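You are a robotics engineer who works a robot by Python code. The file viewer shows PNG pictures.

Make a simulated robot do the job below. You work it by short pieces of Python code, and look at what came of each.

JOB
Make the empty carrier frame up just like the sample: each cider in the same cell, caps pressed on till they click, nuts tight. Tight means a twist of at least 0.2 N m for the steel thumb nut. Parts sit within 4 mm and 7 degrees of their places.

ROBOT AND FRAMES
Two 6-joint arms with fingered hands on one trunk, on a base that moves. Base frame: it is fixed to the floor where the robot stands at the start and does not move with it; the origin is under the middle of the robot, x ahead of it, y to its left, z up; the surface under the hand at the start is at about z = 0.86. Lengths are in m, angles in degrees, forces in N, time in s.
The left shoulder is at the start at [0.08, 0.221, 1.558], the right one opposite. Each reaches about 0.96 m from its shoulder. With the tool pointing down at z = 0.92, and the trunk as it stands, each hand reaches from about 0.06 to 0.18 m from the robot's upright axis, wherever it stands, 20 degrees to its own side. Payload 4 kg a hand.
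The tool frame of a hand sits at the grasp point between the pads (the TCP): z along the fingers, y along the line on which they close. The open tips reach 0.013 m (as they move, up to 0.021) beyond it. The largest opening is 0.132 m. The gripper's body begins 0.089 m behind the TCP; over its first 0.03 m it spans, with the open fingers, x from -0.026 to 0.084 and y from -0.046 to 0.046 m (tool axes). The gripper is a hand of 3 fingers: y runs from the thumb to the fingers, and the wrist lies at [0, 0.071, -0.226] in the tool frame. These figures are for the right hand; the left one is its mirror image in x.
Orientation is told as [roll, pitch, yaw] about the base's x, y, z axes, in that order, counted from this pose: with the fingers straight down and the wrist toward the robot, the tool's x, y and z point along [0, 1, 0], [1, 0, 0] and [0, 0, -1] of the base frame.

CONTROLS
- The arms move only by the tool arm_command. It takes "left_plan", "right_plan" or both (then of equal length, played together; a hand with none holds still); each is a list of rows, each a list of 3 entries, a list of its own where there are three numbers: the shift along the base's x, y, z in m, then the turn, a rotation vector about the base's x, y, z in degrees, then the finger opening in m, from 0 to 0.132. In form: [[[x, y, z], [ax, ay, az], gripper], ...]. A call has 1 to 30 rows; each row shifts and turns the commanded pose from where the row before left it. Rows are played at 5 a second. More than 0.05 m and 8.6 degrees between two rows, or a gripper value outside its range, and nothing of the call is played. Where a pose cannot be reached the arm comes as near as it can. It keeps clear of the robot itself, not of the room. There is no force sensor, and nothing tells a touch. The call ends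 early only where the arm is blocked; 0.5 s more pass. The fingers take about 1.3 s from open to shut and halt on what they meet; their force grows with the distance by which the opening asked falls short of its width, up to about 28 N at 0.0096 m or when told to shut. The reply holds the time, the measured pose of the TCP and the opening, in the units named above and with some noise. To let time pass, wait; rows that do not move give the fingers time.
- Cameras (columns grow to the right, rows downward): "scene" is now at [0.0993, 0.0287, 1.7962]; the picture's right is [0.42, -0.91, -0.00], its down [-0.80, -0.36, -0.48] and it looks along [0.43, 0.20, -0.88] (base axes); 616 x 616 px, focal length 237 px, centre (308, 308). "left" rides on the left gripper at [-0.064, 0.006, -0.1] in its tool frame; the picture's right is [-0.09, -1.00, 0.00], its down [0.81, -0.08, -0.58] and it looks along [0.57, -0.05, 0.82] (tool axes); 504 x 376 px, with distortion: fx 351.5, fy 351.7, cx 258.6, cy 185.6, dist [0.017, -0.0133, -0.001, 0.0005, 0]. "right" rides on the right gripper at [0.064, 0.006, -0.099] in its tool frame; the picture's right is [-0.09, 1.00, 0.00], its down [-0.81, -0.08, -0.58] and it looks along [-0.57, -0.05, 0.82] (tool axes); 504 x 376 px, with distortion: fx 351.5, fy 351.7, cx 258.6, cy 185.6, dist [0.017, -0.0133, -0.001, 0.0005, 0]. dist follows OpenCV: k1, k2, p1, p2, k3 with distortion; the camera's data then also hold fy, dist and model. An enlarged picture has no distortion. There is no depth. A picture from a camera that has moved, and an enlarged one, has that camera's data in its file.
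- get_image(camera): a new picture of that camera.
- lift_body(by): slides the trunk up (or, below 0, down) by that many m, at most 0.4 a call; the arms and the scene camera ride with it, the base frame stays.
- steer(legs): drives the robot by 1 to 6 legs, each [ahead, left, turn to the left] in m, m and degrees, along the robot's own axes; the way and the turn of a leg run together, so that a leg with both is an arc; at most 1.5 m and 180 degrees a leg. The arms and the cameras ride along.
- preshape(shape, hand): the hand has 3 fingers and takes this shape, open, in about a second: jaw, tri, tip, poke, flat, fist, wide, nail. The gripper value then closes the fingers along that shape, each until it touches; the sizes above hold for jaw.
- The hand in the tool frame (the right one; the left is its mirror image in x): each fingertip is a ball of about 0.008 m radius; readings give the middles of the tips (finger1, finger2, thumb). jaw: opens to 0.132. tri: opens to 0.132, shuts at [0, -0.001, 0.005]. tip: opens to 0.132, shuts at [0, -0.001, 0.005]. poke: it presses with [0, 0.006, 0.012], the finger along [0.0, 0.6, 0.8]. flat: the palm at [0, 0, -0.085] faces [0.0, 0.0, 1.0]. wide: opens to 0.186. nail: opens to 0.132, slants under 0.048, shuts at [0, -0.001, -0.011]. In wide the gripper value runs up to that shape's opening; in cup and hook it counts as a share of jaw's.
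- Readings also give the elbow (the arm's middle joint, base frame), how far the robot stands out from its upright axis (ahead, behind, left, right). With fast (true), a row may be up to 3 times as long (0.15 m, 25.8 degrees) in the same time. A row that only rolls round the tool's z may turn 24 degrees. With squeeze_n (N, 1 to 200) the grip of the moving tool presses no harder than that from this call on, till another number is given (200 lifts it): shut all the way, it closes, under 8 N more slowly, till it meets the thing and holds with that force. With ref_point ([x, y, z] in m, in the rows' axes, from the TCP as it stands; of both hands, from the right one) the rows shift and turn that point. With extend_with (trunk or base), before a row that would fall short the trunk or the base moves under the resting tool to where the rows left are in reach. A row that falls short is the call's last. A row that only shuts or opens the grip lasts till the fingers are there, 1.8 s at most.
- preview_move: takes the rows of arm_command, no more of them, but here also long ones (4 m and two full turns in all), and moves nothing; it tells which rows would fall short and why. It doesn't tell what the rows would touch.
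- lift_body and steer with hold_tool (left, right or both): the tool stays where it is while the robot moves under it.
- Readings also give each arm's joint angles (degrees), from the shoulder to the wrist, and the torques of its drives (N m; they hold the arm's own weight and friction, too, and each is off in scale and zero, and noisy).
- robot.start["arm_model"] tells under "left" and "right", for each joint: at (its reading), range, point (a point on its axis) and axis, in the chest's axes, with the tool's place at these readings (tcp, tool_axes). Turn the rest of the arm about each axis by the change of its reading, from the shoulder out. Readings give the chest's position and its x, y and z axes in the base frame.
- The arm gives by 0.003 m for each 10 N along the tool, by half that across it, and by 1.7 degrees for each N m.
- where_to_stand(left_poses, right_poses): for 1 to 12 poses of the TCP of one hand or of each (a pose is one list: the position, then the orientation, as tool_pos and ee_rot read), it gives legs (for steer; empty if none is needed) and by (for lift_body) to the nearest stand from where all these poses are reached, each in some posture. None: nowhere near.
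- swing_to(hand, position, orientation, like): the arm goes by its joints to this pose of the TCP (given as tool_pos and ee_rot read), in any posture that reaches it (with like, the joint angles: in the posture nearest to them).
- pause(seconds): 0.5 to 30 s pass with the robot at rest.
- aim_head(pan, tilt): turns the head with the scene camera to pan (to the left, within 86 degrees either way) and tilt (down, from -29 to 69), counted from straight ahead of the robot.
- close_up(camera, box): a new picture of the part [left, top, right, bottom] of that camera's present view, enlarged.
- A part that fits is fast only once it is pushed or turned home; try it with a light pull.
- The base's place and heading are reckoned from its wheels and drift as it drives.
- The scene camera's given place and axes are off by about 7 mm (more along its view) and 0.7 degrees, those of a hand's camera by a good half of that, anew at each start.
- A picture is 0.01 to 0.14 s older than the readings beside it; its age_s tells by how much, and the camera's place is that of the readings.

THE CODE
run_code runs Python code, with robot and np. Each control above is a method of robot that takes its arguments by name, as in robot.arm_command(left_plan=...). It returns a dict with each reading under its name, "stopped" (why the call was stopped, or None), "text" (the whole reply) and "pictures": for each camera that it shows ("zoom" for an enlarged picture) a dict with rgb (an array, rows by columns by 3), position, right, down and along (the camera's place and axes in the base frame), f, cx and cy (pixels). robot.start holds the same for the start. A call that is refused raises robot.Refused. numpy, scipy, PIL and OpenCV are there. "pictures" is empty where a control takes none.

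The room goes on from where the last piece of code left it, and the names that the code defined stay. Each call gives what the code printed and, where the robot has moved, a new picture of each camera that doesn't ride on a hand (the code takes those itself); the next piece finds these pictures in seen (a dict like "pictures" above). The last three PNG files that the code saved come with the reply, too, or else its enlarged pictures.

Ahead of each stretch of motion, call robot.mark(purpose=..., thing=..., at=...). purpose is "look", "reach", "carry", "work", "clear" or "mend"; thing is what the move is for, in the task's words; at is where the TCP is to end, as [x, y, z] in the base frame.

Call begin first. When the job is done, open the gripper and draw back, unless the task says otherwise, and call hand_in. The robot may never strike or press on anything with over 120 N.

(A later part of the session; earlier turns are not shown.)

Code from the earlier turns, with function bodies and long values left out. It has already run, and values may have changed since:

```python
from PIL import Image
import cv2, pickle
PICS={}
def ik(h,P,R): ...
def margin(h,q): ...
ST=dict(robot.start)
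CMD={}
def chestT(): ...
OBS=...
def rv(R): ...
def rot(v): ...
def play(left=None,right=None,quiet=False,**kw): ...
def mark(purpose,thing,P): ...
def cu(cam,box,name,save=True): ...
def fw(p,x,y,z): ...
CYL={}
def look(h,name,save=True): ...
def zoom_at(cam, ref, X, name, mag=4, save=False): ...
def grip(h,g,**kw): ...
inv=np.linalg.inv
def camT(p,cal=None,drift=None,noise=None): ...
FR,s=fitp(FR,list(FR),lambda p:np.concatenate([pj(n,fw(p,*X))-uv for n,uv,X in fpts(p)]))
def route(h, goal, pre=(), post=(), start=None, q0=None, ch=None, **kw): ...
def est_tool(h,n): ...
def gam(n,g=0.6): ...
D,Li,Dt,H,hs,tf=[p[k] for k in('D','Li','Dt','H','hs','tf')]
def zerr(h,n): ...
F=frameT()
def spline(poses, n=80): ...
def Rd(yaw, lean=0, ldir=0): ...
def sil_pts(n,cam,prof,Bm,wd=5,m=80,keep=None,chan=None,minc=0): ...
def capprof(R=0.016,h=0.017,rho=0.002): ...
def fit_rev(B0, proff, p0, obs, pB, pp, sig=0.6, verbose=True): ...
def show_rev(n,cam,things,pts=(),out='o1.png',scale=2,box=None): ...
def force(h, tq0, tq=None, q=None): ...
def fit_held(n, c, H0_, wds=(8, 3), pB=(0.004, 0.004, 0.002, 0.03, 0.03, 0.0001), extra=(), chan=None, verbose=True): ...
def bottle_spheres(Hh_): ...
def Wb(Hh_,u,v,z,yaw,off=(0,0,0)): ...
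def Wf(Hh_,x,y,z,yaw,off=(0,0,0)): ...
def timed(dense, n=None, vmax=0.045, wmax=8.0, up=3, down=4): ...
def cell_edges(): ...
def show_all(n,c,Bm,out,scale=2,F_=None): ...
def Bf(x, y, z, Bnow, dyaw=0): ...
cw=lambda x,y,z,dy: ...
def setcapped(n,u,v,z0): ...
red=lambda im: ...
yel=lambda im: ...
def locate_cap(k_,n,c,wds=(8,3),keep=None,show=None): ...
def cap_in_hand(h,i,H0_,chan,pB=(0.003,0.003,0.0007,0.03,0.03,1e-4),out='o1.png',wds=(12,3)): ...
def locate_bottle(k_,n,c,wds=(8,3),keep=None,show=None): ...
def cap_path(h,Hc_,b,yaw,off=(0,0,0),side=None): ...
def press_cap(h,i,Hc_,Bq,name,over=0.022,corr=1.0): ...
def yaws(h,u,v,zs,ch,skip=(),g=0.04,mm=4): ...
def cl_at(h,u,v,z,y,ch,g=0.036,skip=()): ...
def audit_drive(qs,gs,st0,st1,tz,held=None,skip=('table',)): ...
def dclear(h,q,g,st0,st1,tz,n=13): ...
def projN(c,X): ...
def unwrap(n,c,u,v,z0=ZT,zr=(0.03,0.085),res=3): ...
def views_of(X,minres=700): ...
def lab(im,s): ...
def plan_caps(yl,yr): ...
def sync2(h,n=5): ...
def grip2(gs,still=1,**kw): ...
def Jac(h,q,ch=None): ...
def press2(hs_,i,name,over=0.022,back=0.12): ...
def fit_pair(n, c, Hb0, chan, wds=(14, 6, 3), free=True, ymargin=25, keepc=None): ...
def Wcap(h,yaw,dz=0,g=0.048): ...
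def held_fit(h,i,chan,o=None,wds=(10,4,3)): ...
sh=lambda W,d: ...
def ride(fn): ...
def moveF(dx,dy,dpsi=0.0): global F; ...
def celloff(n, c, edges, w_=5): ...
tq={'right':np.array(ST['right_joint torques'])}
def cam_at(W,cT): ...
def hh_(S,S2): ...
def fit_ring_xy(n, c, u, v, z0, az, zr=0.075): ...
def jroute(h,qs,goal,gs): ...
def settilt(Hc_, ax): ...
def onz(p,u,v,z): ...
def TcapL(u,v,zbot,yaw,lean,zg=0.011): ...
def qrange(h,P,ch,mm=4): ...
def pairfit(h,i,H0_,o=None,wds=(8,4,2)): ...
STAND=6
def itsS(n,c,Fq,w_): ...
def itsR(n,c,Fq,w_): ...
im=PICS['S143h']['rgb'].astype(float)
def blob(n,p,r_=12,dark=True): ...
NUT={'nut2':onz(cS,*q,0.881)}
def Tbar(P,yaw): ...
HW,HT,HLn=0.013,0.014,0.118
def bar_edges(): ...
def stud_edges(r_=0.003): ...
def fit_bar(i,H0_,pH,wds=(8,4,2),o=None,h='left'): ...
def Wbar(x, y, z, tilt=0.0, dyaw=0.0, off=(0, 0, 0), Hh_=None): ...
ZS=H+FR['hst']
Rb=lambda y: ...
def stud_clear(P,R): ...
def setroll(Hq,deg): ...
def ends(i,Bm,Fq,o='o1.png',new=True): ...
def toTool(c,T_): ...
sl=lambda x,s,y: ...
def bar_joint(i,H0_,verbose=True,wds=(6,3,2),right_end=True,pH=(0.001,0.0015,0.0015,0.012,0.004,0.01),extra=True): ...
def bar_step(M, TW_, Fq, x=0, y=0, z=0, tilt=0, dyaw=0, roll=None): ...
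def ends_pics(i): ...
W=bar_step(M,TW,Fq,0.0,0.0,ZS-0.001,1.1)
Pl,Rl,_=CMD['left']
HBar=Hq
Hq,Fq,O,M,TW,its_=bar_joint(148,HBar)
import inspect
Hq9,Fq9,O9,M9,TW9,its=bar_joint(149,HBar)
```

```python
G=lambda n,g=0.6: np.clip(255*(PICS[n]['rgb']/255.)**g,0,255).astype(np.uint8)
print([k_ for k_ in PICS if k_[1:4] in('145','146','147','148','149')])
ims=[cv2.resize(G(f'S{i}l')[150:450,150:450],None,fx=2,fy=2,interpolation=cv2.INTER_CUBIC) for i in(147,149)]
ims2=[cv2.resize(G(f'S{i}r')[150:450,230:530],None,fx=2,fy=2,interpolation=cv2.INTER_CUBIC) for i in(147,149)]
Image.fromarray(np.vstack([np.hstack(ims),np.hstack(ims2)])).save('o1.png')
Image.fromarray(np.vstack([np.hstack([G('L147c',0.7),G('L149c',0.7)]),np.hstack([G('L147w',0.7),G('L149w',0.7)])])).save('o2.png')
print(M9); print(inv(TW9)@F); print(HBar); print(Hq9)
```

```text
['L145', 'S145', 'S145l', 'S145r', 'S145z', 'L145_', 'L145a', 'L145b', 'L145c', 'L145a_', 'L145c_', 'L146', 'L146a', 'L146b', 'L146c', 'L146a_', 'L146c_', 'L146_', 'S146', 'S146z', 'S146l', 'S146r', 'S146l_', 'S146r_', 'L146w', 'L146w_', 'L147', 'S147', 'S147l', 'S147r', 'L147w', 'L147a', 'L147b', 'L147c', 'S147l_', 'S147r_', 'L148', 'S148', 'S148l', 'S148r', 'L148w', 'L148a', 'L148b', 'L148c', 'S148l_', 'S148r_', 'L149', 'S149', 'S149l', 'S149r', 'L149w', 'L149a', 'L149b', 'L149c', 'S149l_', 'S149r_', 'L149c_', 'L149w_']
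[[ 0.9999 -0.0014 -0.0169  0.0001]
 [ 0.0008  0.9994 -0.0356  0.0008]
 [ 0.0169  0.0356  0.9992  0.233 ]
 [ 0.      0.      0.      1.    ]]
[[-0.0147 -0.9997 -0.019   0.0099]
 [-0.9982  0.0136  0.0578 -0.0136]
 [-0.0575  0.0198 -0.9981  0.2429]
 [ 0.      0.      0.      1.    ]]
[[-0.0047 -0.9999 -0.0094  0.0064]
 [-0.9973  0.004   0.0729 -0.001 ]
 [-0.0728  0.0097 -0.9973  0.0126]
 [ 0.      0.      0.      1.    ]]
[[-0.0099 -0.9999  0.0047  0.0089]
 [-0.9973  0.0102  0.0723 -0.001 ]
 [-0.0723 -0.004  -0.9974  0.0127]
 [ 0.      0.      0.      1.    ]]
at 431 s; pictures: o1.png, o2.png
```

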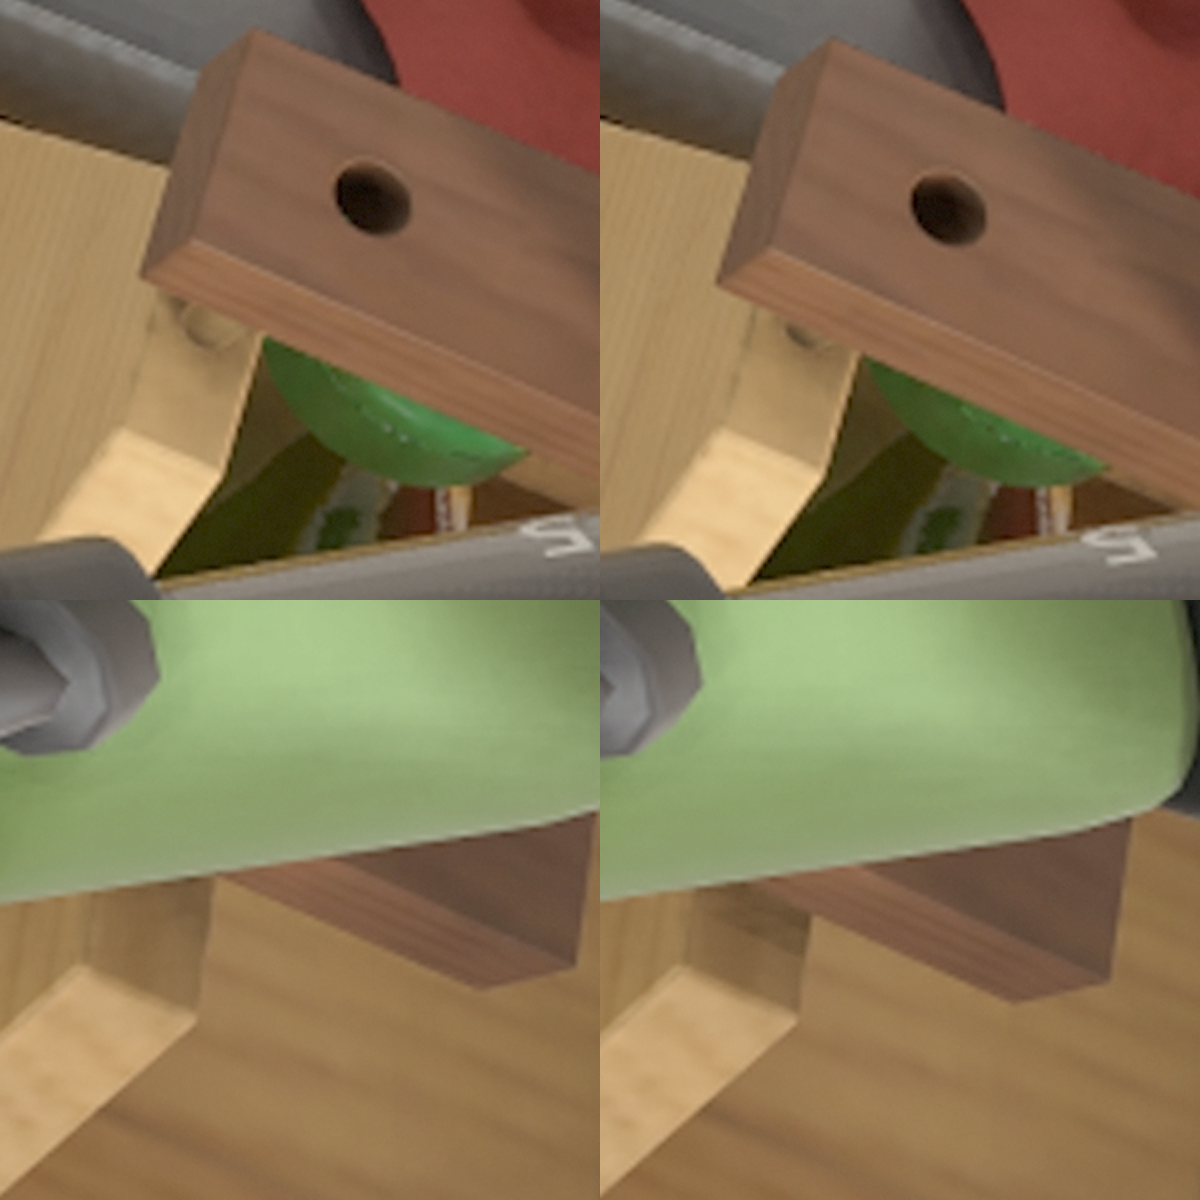

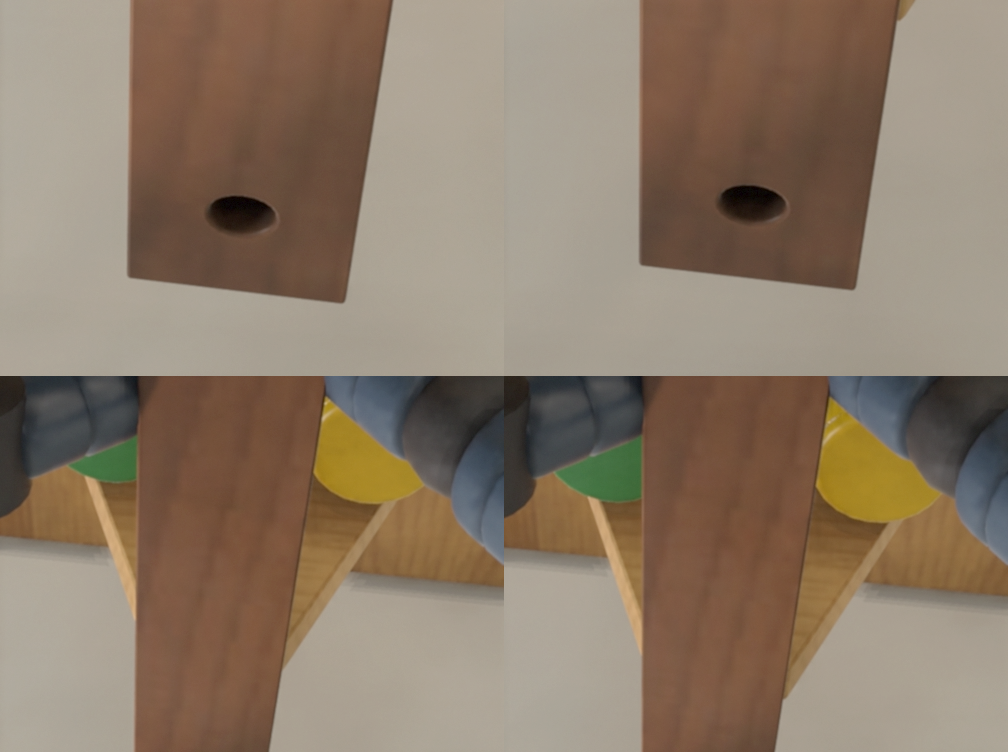

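```python
import linecache
Xs=fw(FR,0,0.102,ZS); L_=[]
for n_,p_ in PICS.items():
    if n_.endswith('_') or 'stand' not in p_ or p_['stand']!=STAND: continue
    try: c_=camT(n_); uv=projN(c_,Xs)
    except Exception as e: continue
    Hh_,Ww=p_['rgb'].shape[:2]; d_=(Xs-c_['position'])@c_['along']
    if d_>0 and 0<uv[0]<Ww and 0<uv[1]<Hh_: L_.append((n_,round(p_['f']/d_/1000,2),np.round(c_['position'],3).tolist(),np.round(uv).tolist()))
for x_ in L_: print(x_)
```

```text
('S135', np.float64(0.32), [0.171, 0.121, 1.826], [416.0, 353.0])
('S135z', np.float64(1.42), [0.171, 0.124, 1.826], [252.0, 207.0])
('R135', np.float64(1.31), [0.724, -0.124, 1.34], [470.0, 108.0])
('S135y', np.float64(2.21), [0.171, 0.124, 1.826], [373.0, 180.0])
('R135y', np.float64(3.26), [0.724, -0.124, 1.34], [424.0, 266.0])
('R136', np.float64(1.68), [0.518, -0.312, 1.21], [100.0, 349.0])
('S136', np.float64(0.32), [0.17, 0.122, 1.826], [416.0, 353.0])
('S136y', np.float64(2.21), [0.17, 0.122, 1.826], [125.0, 36.0])
('S137', np.float64(0.32), [0.169, 0.122, 1.826], [416.0, 353.0])
('S137y', np.float64(2.21), [0.169, 0.122, 1.826], [125.0, 36.0])
('S139', np.float64(0.32), [0.169, 0.122, 1.826], [416.0, 353.0])
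('S139y', np.float64(2.21), [0.169, 0.122, 1.826], [237.0, 78.0])
('S140', np.float64(0.31), [0.166, 0.12, 1.826], [416.0, 353.0])
('S140y', np.float64(2.2), [0.166, 0.12, 1.826], [228.0, 81.0])
('S143', np.float64(0.31), [0.166, 0.121, 1.826], [416.0, 353.0])
('S145', np.float64(0.31), [0.165, 0.124, 1.826], [416.0, 353.0])
('S145l', np.float64(4.41), [0.165, 0.124, 1.826], [325.0, 291.0])
('S145z', np.float64(1.73), [0.165, 0.124, 1.826], [221.0, 180.0])
('S146', np.float64(0.31), [0.166, 0.121, 1.826], [416.0, 353.0])
('S146z', np.float64(1.73), [0.166, 0.121, 1.826], [147.0, 218.0])
('S146l', np.float64(4.73), [0.166, 0.121, 1.826], [296.0, 279.0])
('S147', np.float64(0.31), [0.166, 0.121, 1.826], [416.0, 353.0])
('S147l', np.float64(4.73), [0.166, 0.121, 1.826], [295.0, 279.0])
('S148', np.float64(0.31), [0.166, 0.121, 1.826], [416.0, 353.0])
('S148l', np.float64(4.73), [0.166, 0.121, 1.826], [296.0, 279.0])
('S149', np.float64(0.31), [0.166, 0.121, 1.826], [416.0, 353.0])
('S149l', np.float64(4.73), [0.166, 0.121, 1.826], [296.0, 279.0])
at 431 s; pictures: none, as the robot has not moved
```

```python
def warp_to(src,dst,X,nrm=(0,0,1)):
    # homography of the plane through X from picture src to picture dst
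    cs,cd=camT(src),camT(dst); pts=[X+np.array(d_) for d_ in([.02,.02,0],[-.02,.02,0],[-.02,-.02,0],[.02,-.02,0])]
    return cv2.getPerspectiveTransform(np.float32([projN(cs,p_) for p_ in pts]),np.float32([projN(cd,p_) for p_ in pts]))
Hm=warp_to('S145l','S149l',fw(FR,0,0.102,H)); A_=cv2.warpPerspective(G('S145l'),Hm,(616,616),flags=cv2.INTER_CUBIC); B_=G('S149l')
up=lambda im,k_=3: cv2.resize(im[200:420,170:390],None,fx=k_,fy=k_,interpolation=cv2.INTER_CUBIC)
Image.fromarray(np.vstack([np.hstack([up(A_),up(B_)]),np.hstack([up(G('S146l')),up(((A_.astype(float)+B_)/2).astype(np.uint8))])])).save('o1.png')
```

```text
at 431 s; pictures: o1.png
```

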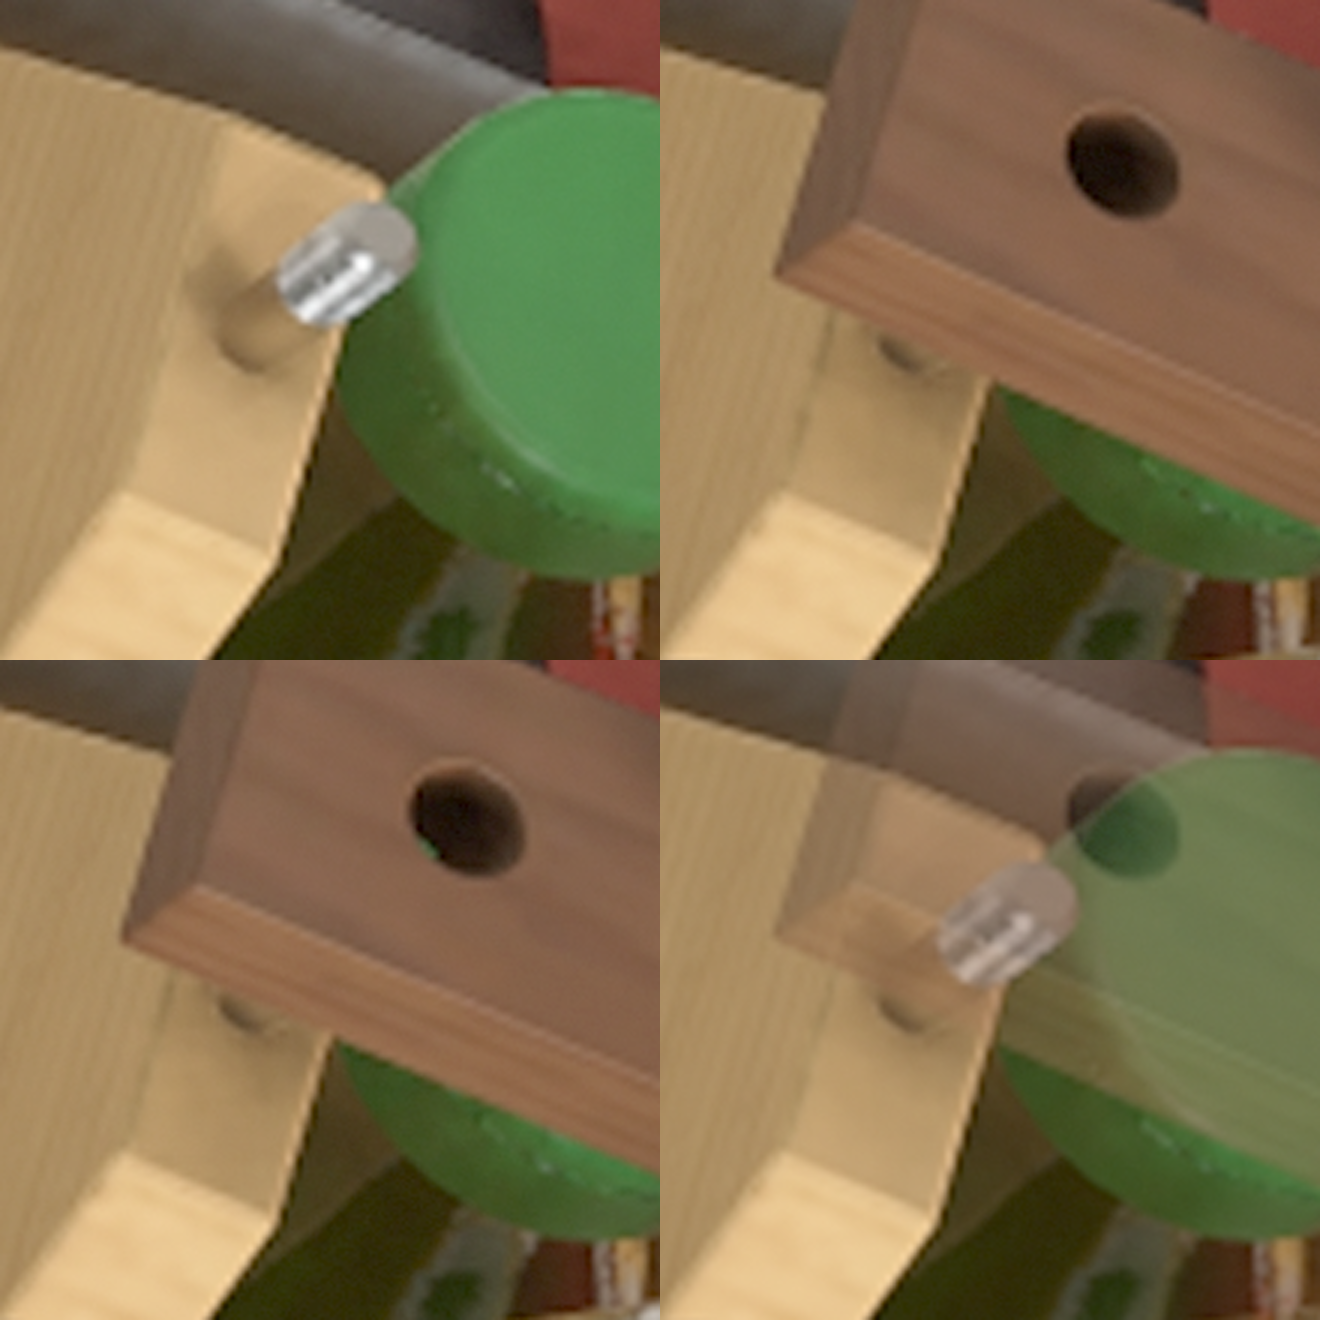

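```python
def about(X,dR,dP=(0,0,0),h='left',g=None):
    P_,R_,g_=CMD[h]; Q=rot(dR); return (X+Q@(P_-X)+np.array(dP),Q@R_,g_ if g is None else g)
def holepx(n):
    a=PICS[n]['rgb'].astype(float).mean(2); s=cv2.GaussianBlur(a,(0,0),1.5); sub=s[190:420,200:420]; y,x=np.unravel_index(np.argmin(sub),sub.shape); y+=190;x+=200
    yy,xx=np.mgrid[:616,:616]; ring=np.median(s[(np.hypot(yy-y,xx-x)>28)&(np.hypot(yy-y,xx-x)<34)]); m=(s<ring*0.8)&(np.hypot(yy-y,xx-x)<27); return np.array([xx[m].mean(),yy[m].mean()])
print([np.round(holepx(f'S{i}l'),1) for i in(146,147,148,149)])
Xr=fw(FR,0,-0.102,ZS); W=about(Xr,[0,0,0.36],[-0.0002,-0.0001,0]); print((W[0]-CMD['left'][0])*1000)
r=play(left=[W],quiet=True); look('left','L150',False); ends_pics(150); print(np.round(holepx('S150l'),1))
Image.fromarray(np.hstack([up(G('S149l')),up(G('S150l'))])).save('o1.png')
```

```text
[array([325.3, 254.5]), array([335.5, 250. ]), array([321.3, 254.8]), array([323.6, 255.2])]
[-0.8702 -0.0781  0.    ]
L150 tcp [ 0.5162 -0.1859  1.1067] err mm [-0.6  2.5 -1.5] rot [ 0.07 -0.16  0.12]
[317.3 259.3]
at 432 s; pictures: scene, o1.png
```

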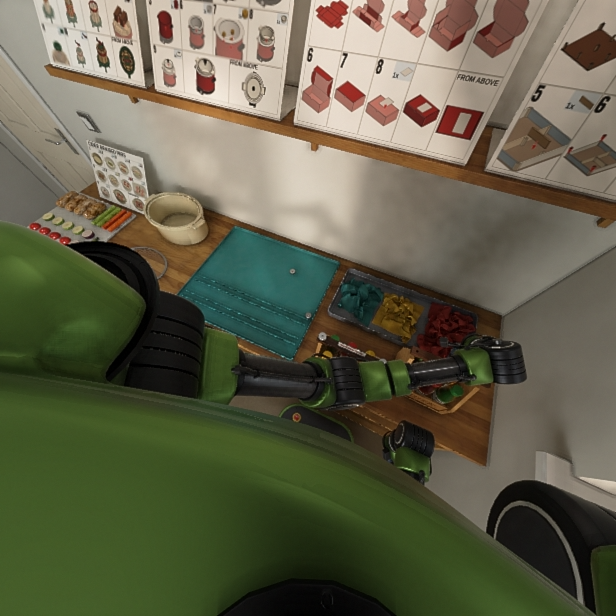

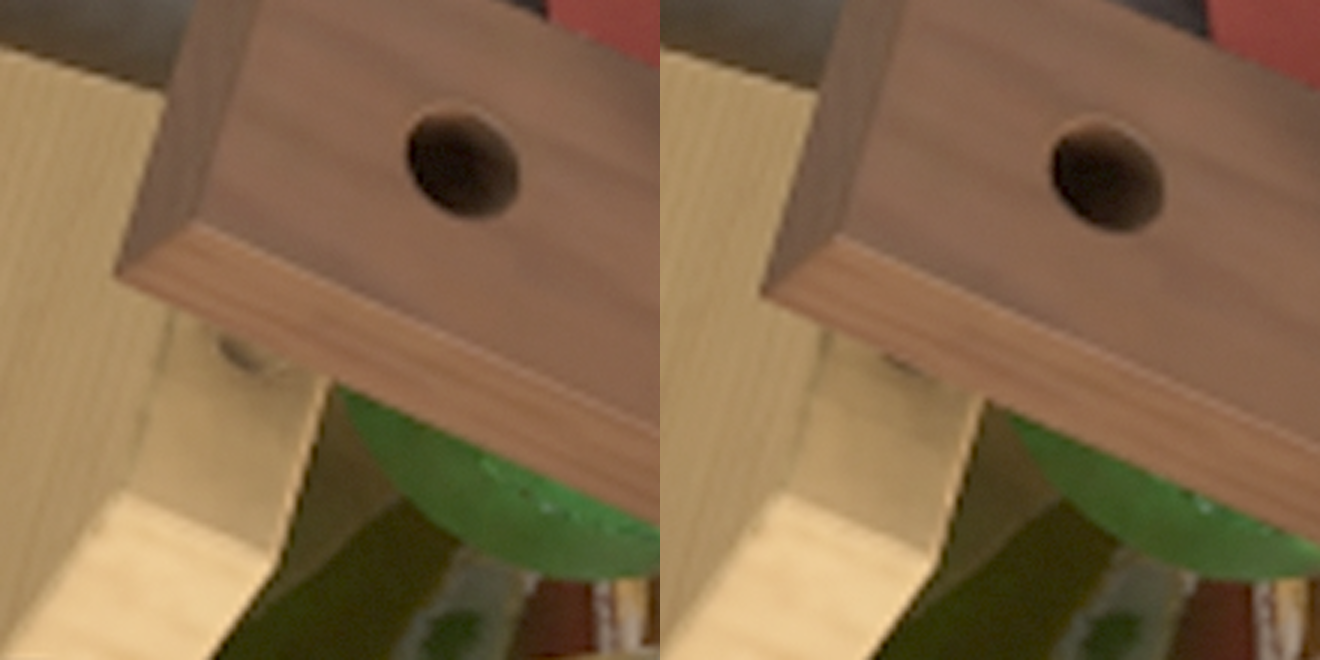

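```python
def handhole(i):
    n=f'L{i}c'
    if n not in PICS: cu('left',[175,294,285,376],n,False)
    a=PICS[n]['rgb'].astype(float).mean(2); s=cv2.GaussianBlur(a,(0,0),1.5); y,x=np.unravel_index(np.argmin(s[120:300,170:330]),(180,160)); y+=120;x+=170
    yy,xx=np.mgrid[:s.shape[0],:s.shape[1]]; rr=np.hypot((yy-y)*1.5,xx-x); ring=np.median(s[(rr>55)&(rr<62)]); m=(s<ring*0.7)&(rr<55); return np.round([xx[m].mean(),yy[m].mean()],1)
print([handhole(i) for i in(146,147,149,150)])
xh=F[:3,0]; W1=about(Xr,-0.6*xh,[0,-0.0002,-0.0005]); W2=about(Xr,-1.3*xh,[0,-0.0002,-0.0015]); print((W2[0]-CMD['left'][0])*1000)
r=play(left=[W1,W2],quiet=True); look('left','L151',False); ends_pics(151); print(np.round(holepx('S151l'),1),handhole(151),force('left',tq['left']))
Image.fromarray(np.vstack([np.hstack([up(G('S150l')),up(G('S151l'))]),np.hstack([cv2.resize(G(f'S{i}r')[170:390,290:510],None,fx=3,fy=3,interpolation=cv2.INTER_CUBIC) for i in(150,151)])])).save('o1.png')
```

```text
[array([239. , 214.2]), array([239.1, 214.1]), array([245.9, 203. ]), array([241.8, 215.8])]
[ 0.008   0.0269 -3.9216]
L151 tcp [ 0.5172 -0.1877  1.1031] err mm [ 0.3  0.6 -1.2] rot [ 0.2  -0.11  0.19]
[310.5 269.2] [244.5 219.4] [-0.2  0.2 -0.9]
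at 433 s; pictures: scene, o1.png
```

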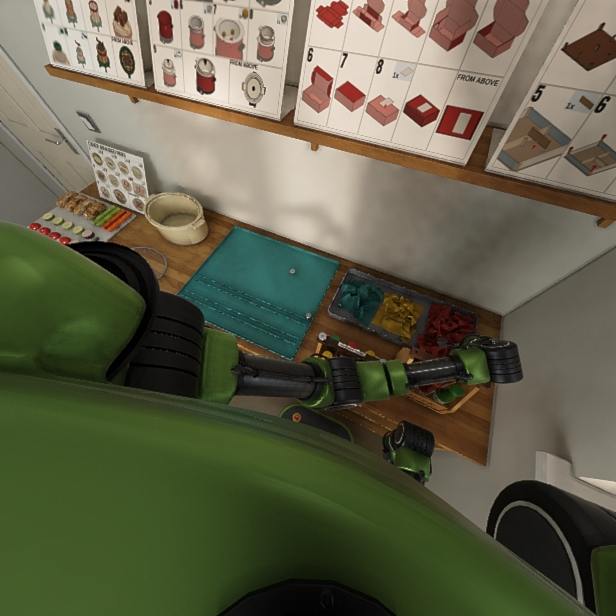

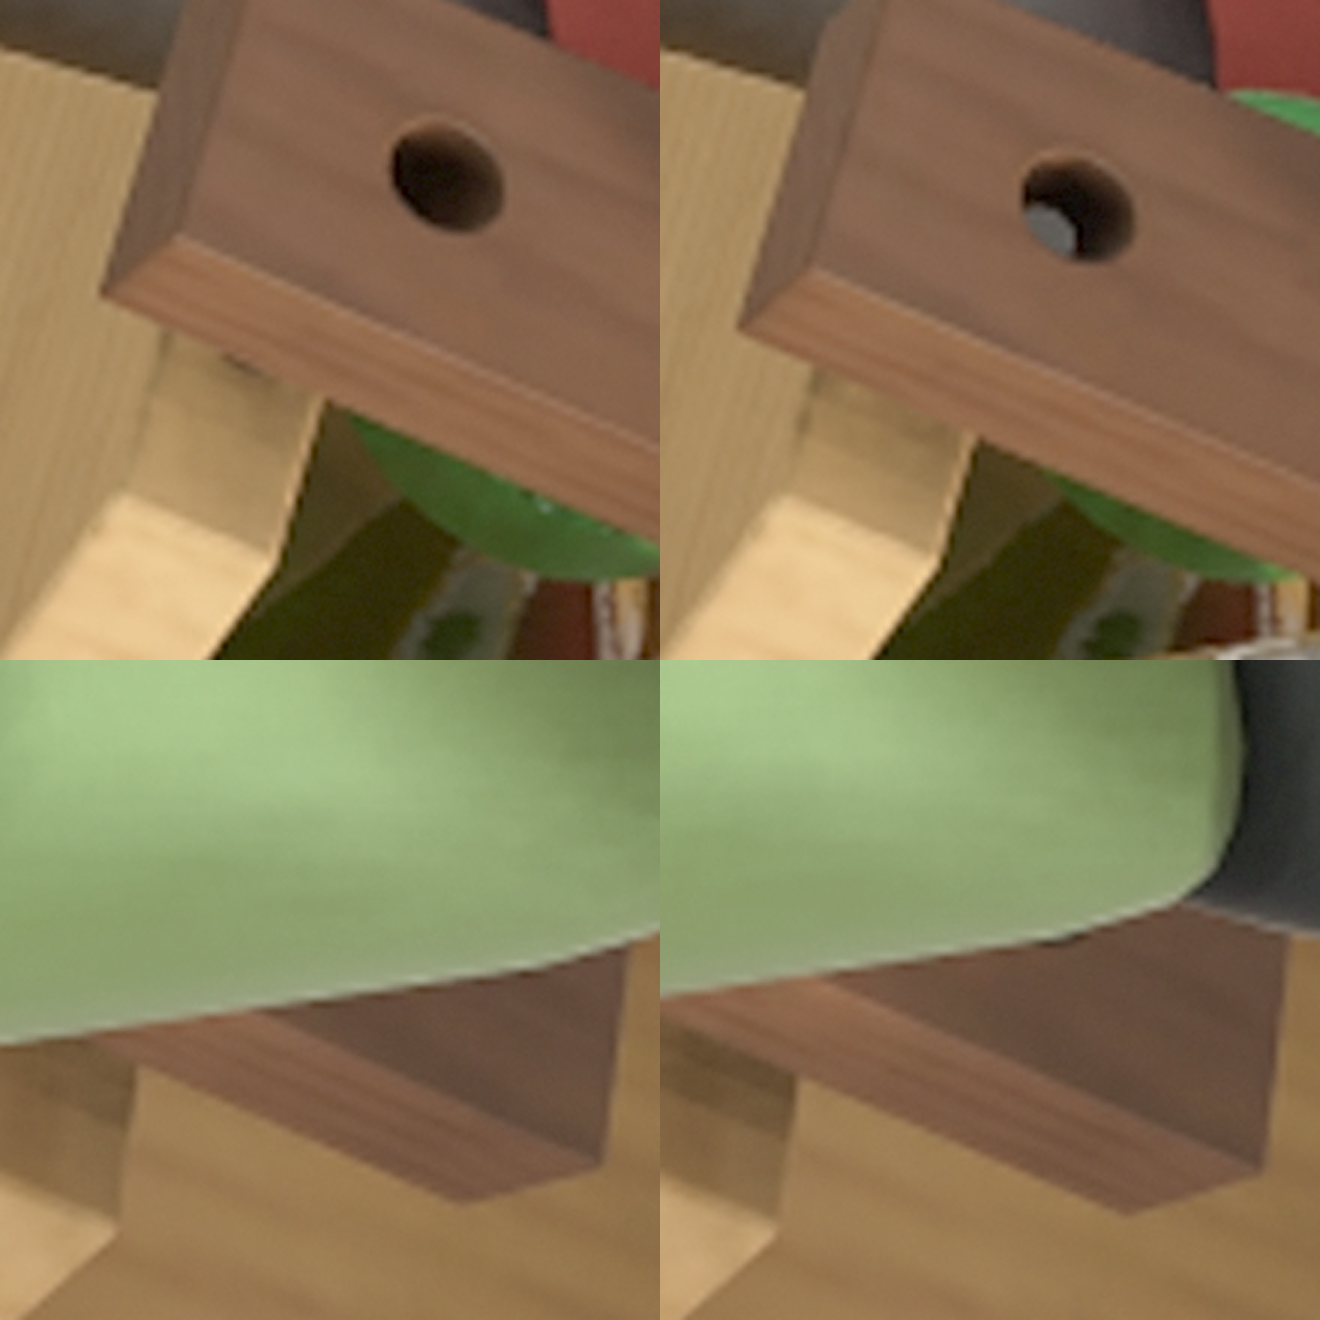

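```python
P_,R_,_=CMD['left']; print(inv(F)@est_tool('left','L151')@HBar)
r=play(left=[(P_+[0,0,-d_],R_,0.0) for d_ in(0.004,0.009,0.013,0.016,0.018)],quiet=True); look('left','L152',False); ends_pics(152); print(handhole(152),force('left',tq['left']))
Image.fromarray(np.vstack([np.hstack([G('S152l'),G('S152r')])])).save('o1.png'); Image.fromarray(G('L152c',0.7)).save('o2.png')
```

```text
[[ 0.9999 -0.0003 -0.0115 -0.0009]
 [ 0.0004  0.9999  0.0104 -0.0012]
 [ 0.0115 -0.0104  0.9999  0.2268]
 [ 0.      0.      0.      1.    ]]
L152 tcp [ 0.5173 -0.1887  1.0861] err mm [ 0.5 -0.3 -0.1] rot [ 0.15 -0.15  0.13]
[278.4 215.1] [-1.4 -0.4  2.2]
at 434 s; pictures: scene, o1.png, o2.png
```

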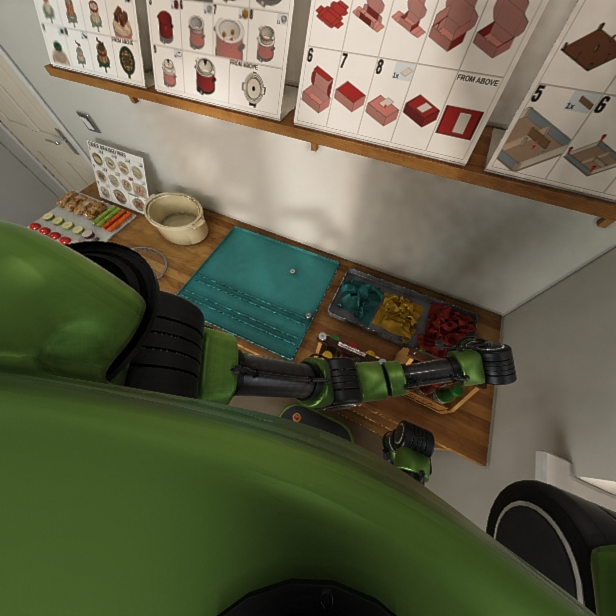

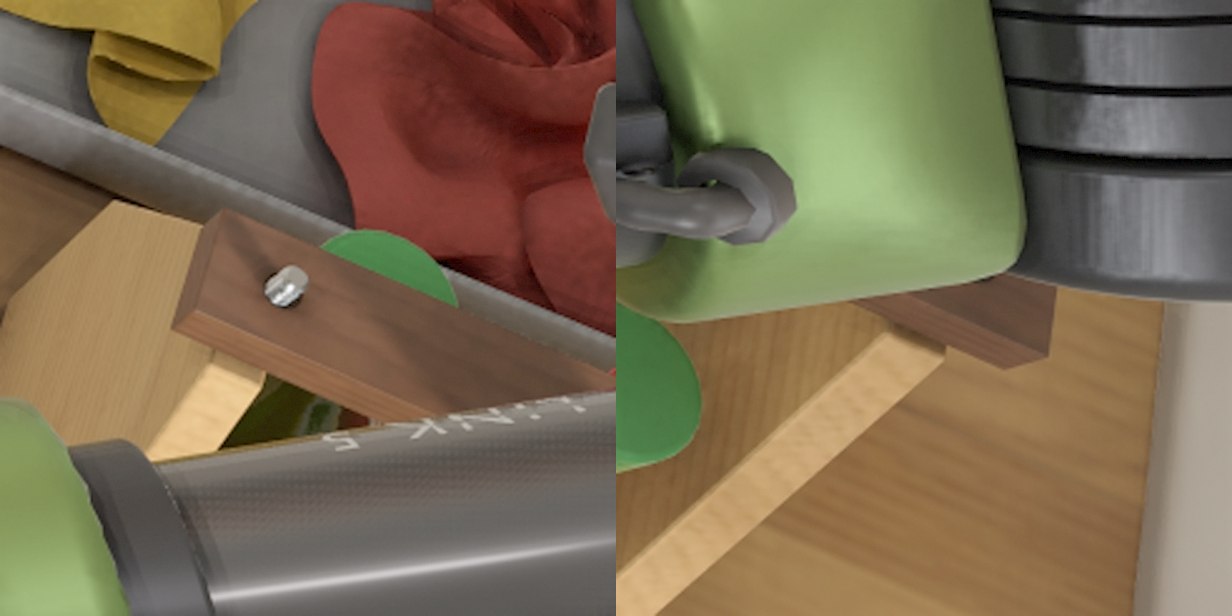

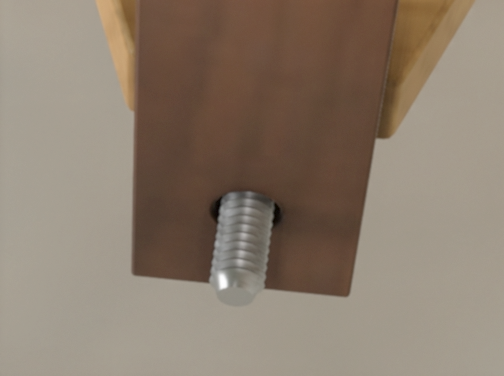

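```python
cu('left',[208,322,252,366],'L152s',False); Image.fromarray(G('L152s',0.8)).resize((900,900*PICS['L152s']['rgb'].shape[0]//PICS['L152s']['rgb'].shape[1]),Image.BICUBIC).save('o1.png')
print(PICS['L152s']['rgb'].shape,PICS['L152s']['f'])
am=robot.start['arm_model']['left']
print(am)
```

```text
(376, 504, 3) 3022.5
{'at': [0.0, 38.8, 0.0, 37.13, 0.0, -115.79, 0.0], 'range': [[-107.0, 107.0], [-66.0, 124.0], [0.0, 0.0], [2.0, 147.0], [-164.0, 164.0], [-115.0, 115.0], [-172.0, 172.0]], 'point': [[0.074, 0.2208, 0.104], [0.0744, 0.2208, 0.0004], [0.1452, 0.2208, -0.087], [0.3399, 0.2208, -0.2671], [0.4371, 0.2208, -0.3302], [0.6628, 0.2208, -0.3859], [0.6182, 0.2208, -0.4398]], 'axis': [[-0.0036, 0.0, 1.0], [0.0, -1.0, 0.0], [0.0, 0.0, 0.0], [0.0, -1.0, 0.0], [-0.9708, -0.0001, 0.2397], [0.0001, -1.0, 0.0001], [0.6382, 0.0001, 0.7699]], 'slides': [False, False, False, False, False, False, False], 'tcp': [0.5935, 0.2208, -0.612], 'tool_axes': [[-0.0001, 1.0, 0.0], [1.0, 0.0001, 0.006], [0.006, 0.0, -1.0]]}
at 434 s; pictures: o1.png
```

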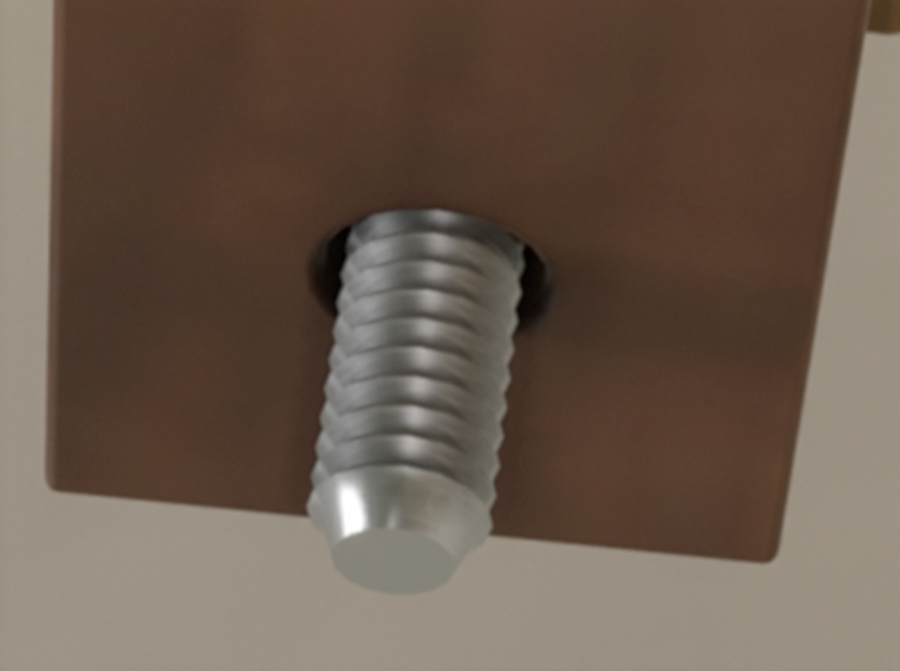

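```python
ZN=FR['z0']+H+HT+0.011
c0_,Rc0=chestT(); sh0=c0_+Rc0@np.array([0.074,0.2208,0.0]); print(c0_,sh0,ZN)
for d_ in(0.3,0.35,0.4,0.45,0.5,0.55,0.6,0.65,0.7):
    P_=np.array([sh0[0]+d_,sh0[1],ZN]); out=[]
    for y_ in range(0,360,15):
        s_=ik('left',Rc0.T@(P_-c0_-[0,0,0.008]),Rc0.T@Rd(y_)); 
        out.append('   .' if not s_ else '%4d'%max(margin('left',q_) for q_ in s_))
    print(d_,''.join(out))
print('    ',''.join('%4d'%y_ for y_ in range(0,360,15)))
```

```text
[0.0808 0.0966 1.5765] [0.1548 0.3174 1.5767] 1.0993256559860125
0.3  -40 -38 -34 -27 -20 -11  -2   6  16  15  13  10  -7  10  13  15  15   6  -2 -11 -20 -27 -34 -38
0.35  -39 -37 -32 -26 -18 -10  -1   7  16  22  20   9  -7   9  20  22  16   7  -1 -10 -18 -26 -32 -37
0.4  -36 -34 -30 -24 -16  -8   0   9  17  26  24   8  -7   8  24  25  17   9   0  -8 -16 -24 -30 -34
0.45  -32 -31 -27 -21 -13  -5   2  11  19  27  23   8  -7   8  23  27  19  11   2  -6 -14 -21 -27 -31
0.5  -27 -26 -22 -17 -10  -2   5  13  22  29  24   8  -7   8  24  29  22  13   5  -2 -10 -17 -22 -26
0.55  -20 -19 -16 -11  -5   1   9  17  25  32  24   8  -7   8  24  32  25  17   9   1  -5 -11 -16 -19
0.6   -4  -5  -5  -2   1   7  14  22  29  36  26   9  -7   9  26  36  29  21  14   7   1  -2  -5  -5
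0.65    .   .   .   .   .  15  22  28  35  42  28  10  -7  10  28  42  35  28  22  15   .   .   .   .
0.7    .   .   .   .   .   .   .   .  23  36  31  12  -7  12  31  36  23   .   .   .   .   .   .   .
        0  15  30  45  60  75  90 105 120 135 150 165 180 195 210 225 240 255 270 285 300 315 330 345
at 434 s; pictures: none, as the robot has not moved
```

```python
print(NUT); print({k_:v_ for k_,v_ in OBS.items()}); print(CYL)
zoom_at('scene','S152',np.array([0.6038,0.3206,0.873]),'S152n2',mag=18); zoom_at('scene','S152',np.array([0.7955,0.4935,0.873]),'S152n1',mag=18)
Image.fromarray(np.hstack([G('S152n2',0.7),G('S152n1',0.7)])).save('o1.png')
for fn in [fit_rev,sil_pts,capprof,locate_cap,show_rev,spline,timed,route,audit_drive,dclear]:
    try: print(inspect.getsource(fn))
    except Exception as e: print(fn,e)
```

```text
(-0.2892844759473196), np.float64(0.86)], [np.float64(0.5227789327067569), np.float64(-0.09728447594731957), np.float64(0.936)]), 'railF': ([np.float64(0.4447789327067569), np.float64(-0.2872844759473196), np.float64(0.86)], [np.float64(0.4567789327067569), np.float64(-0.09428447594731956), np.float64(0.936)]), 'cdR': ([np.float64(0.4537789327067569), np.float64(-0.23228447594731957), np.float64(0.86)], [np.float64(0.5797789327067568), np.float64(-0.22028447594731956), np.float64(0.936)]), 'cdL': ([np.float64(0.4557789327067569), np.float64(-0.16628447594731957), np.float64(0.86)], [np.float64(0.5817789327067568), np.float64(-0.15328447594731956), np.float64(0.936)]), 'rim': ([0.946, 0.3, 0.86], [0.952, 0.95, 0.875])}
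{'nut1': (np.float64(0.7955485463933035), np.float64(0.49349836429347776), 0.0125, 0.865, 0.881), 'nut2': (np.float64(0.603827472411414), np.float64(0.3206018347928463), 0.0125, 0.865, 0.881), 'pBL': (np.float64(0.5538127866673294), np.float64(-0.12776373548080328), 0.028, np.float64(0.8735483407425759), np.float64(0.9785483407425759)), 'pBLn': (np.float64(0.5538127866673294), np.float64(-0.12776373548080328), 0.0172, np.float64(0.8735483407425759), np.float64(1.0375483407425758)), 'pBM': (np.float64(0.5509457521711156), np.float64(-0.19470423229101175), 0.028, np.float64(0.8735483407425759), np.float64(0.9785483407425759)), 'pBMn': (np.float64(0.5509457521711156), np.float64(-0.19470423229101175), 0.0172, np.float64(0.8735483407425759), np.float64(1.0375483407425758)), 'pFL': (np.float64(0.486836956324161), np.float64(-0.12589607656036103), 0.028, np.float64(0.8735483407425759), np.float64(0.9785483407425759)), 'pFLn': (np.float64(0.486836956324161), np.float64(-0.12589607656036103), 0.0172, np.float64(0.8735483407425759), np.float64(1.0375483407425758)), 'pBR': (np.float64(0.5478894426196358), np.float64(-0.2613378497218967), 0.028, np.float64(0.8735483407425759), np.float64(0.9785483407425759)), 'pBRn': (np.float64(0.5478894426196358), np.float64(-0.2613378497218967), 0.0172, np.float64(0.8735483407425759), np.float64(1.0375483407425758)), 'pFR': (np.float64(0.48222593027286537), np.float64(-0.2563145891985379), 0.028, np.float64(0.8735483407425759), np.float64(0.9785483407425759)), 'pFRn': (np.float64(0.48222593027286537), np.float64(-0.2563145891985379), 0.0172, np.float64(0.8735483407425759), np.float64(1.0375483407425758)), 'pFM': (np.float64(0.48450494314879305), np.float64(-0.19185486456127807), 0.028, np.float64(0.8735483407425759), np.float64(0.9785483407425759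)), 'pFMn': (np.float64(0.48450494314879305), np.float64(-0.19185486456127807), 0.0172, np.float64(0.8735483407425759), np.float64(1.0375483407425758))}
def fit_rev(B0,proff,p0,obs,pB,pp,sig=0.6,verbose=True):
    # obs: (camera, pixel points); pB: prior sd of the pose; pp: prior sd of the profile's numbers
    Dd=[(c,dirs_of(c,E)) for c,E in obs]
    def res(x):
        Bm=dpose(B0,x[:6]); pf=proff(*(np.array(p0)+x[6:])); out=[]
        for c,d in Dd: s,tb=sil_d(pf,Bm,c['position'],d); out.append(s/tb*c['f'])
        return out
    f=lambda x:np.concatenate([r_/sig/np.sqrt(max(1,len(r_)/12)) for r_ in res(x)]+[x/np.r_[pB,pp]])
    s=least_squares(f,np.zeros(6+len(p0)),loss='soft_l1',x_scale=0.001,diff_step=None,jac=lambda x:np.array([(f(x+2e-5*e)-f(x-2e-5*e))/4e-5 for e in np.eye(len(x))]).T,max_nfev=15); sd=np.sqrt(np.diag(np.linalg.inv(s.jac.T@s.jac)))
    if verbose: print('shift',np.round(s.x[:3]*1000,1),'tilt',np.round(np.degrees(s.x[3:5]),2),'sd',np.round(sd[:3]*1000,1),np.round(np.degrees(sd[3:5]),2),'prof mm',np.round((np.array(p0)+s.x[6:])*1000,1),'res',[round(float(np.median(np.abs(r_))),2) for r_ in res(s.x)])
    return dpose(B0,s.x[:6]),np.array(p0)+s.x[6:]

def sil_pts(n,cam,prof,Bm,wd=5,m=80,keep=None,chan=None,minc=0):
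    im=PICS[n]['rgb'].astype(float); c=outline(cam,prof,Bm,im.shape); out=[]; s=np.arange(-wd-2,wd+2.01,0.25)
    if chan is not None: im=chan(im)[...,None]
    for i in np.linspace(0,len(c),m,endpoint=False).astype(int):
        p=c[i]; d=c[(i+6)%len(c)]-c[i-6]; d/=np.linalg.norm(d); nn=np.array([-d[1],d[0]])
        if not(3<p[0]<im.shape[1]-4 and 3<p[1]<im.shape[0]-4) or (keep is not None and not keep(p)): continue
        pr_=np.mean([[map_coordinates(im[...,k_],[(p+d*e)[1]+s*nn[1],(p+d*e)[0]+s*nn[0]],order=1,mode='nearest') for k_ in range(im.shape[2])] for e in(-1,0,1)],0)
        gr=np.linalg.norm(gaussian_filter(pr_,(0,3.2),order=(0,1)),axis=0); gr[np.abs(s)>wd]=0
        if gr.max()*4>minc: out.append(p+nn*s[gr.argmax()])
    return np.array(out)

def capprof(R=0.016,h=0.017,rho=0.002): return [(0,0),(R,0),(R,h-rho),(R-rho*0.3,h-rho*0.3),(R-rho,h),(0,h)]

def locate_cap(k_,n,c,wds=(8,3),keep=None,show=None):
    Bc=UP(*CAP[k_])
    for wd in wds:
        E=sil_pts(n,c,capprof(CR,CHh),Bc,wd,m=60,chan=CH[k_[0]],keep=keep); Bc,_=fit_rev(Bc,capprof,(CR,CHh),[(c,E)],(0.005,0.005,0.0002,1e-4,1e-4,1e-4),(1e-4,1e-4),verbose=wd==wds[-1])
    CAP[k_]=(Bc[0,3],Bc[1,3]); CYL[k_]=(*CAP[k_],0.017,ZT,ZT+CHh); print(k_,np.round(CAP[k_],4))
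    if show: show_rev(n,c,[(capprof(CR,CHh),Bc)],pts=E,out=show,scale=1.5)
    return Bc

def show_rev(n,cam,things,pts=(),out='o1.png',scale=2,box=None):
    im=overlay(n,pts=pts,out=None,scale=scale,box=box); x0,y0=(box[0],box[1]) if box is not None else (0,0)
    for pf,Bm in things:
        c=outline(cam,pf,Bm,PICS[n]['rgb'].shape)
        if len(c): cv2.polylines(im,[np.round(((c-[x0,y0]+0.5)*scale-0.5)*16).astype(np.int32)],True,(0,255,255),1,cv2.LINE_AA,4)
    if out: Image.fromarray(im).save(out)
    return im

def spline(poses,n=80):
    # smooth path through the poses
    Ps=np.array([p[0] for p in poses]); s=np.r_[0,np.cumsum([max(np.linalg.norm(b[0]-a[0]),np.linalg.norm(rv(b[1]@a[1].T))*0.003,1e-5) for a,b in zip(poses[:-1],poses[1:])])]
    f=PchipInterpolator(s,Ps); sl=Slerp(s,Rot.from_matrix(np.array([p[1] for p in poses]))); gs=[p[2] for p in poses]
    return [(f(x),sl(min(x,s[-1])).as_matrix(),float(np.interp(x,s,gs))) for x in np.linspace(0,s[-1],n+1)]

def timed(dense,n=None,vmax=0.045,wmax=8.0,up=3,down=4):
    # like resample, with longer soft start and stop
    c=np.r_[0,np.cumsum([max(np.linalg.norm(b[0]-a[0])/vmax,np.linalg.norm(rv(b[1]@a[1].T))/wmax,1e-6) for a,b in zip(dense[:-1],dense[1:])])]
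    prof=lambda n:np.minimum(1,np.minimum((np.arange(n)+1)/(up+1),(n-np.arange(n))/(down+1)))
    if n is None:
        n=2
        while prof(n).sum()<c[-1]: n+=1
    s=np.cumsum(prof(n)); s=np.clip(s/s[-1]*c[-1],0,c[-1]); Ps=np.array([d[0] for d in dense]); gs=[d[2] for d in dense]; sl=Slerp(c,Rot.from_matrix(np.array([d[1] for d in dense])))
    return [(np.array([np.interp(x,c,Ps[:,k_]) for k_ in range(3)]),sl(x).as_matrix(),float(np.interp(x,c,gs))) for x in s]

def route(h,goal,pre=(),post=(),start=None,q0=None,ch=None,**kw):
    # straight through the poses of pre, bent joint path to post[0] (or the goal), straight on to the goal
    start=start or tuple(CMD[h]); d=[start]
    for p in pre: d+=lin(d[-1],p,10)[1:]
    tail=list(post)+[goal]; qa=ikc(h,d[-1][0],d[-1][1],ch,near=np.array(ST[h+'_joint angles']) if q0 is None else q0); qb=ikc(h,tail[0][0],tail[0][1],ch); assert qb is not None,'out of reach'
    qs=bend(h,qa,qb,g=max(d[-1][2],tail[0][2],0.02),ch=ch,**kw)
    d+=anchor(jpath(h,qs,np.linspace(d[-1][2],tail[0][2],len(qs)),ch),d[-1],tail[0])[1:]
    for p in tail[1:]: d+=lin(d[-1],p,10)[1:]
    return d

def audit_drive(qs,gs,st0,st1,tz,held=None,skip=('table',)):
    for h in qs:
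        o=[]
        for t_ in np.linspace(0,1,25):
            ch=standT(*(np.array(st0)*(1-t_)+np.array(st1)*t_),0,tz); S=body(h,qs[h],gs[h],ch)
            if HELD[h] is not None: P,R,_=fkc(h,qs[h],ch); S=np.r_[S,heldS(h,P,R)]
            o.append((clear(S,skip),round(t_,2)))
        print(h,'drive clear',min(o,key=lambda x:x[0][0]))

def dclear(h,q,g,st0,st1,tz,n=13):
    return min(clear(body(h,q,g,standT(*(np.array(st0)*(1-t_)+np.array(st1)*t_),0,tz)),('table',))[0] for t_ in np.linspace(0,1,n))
at 434 s; pictures: o1.png
```

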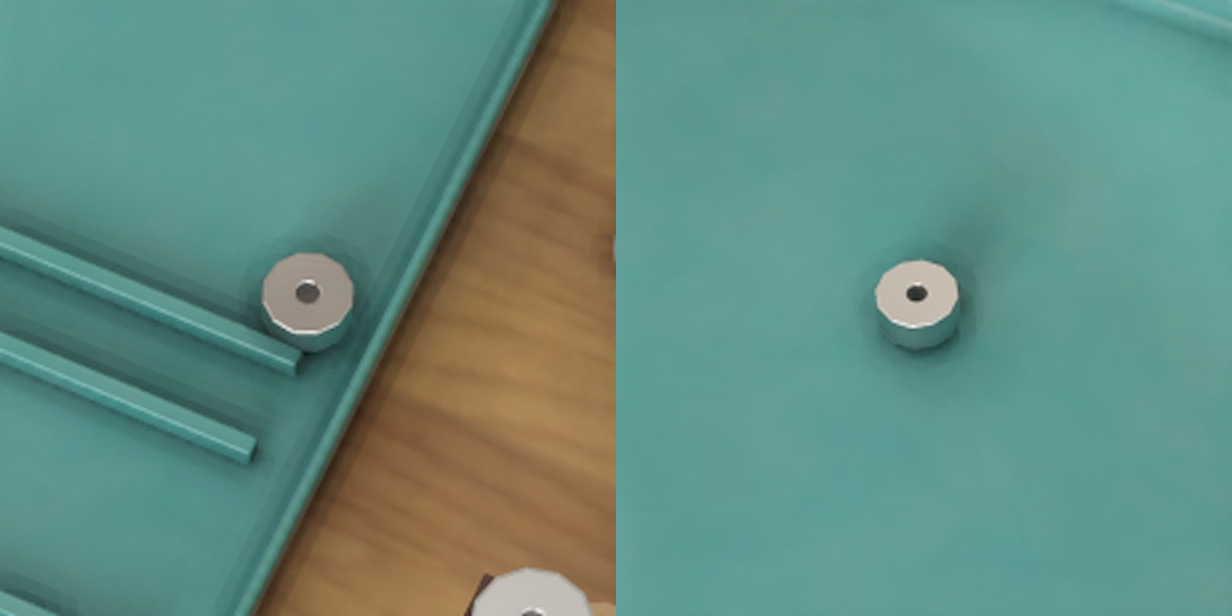

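```python
c_=camT('S152n2')
for nm,px,zs in(('nut top',(307.5,292),(0.881,)),('rib top end far',(301,351),(0.873,)),('rib top end near',(295,365),(0.873,)),('rib bottom near',(296,376),(0.865,)),('rib far',(0,227),(0.873,)),('rib near',(0,242),(0.873,)),('rim a',(400,272),(0.871,0.875,0.879)),('rim b',(407,290),(0.871,0.875,0.879))):
    print(nm,[np.round((onz(c_,np.array(px,float),z_)[:2]-np.array(NUT['nut2'][:2]))*1000,1) for z_ in zs])
im=cv2.resize(G('S152n2',0.7)[220:420,240:440],None,fx=5,fy=5,interpolation=cv2.INTER_CUBIC); Image.fromarray(im).save('o1.png')
print(OBS.keys()); print({k_:np.round(OBS[k_],3).tolist() for k_ in OBS if k_ not in('railB','ldiv','railF','cdR','cdL')})
print(np.round(ST['left_joint angles']),np.round(ST['right_joint angles']))
Xn=np.array([0.6038,0.3206,0.875]); L_=[]
for n_,p_ in PICS.items():
    if n_.endswith('_') or 'stand' not in p_: continue
    try: c2=camT(n_); uv=projN(c2,Xn)
    except Exception as e: continue
    Hh_,Ww=p_['rgb'].shape[:2]; d_=(Xn-c2['position'])@c2['along']
    if d_>0 and 30<uv[0]<Ww-30 and 30<uv[1]<Hh_-30 and p_['f']/d_>1200: L_.append((n_,round(float(p_['f']/d_/1000),2),np.round(c2['position'],2).tolist(),np.round(uv).tolist()))
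for x_ in L_: print(x_)
```

```text
Traceback (most recent call last):
  File "code326", line 3, in <module>
    print(nm,[np.round((onz(c_,np.array(px,float),z_)[:2]-np.array(NUT['nut2'][:2]))*1000,1) for z_ in zs])
                        ~~~^^^^^^^^^^^^^^^^^^^^^^^^^^
TypeError: onz() missing 1 required positional argument: 'z'
at 434 s; pictures: none, as the robot has not moved
```

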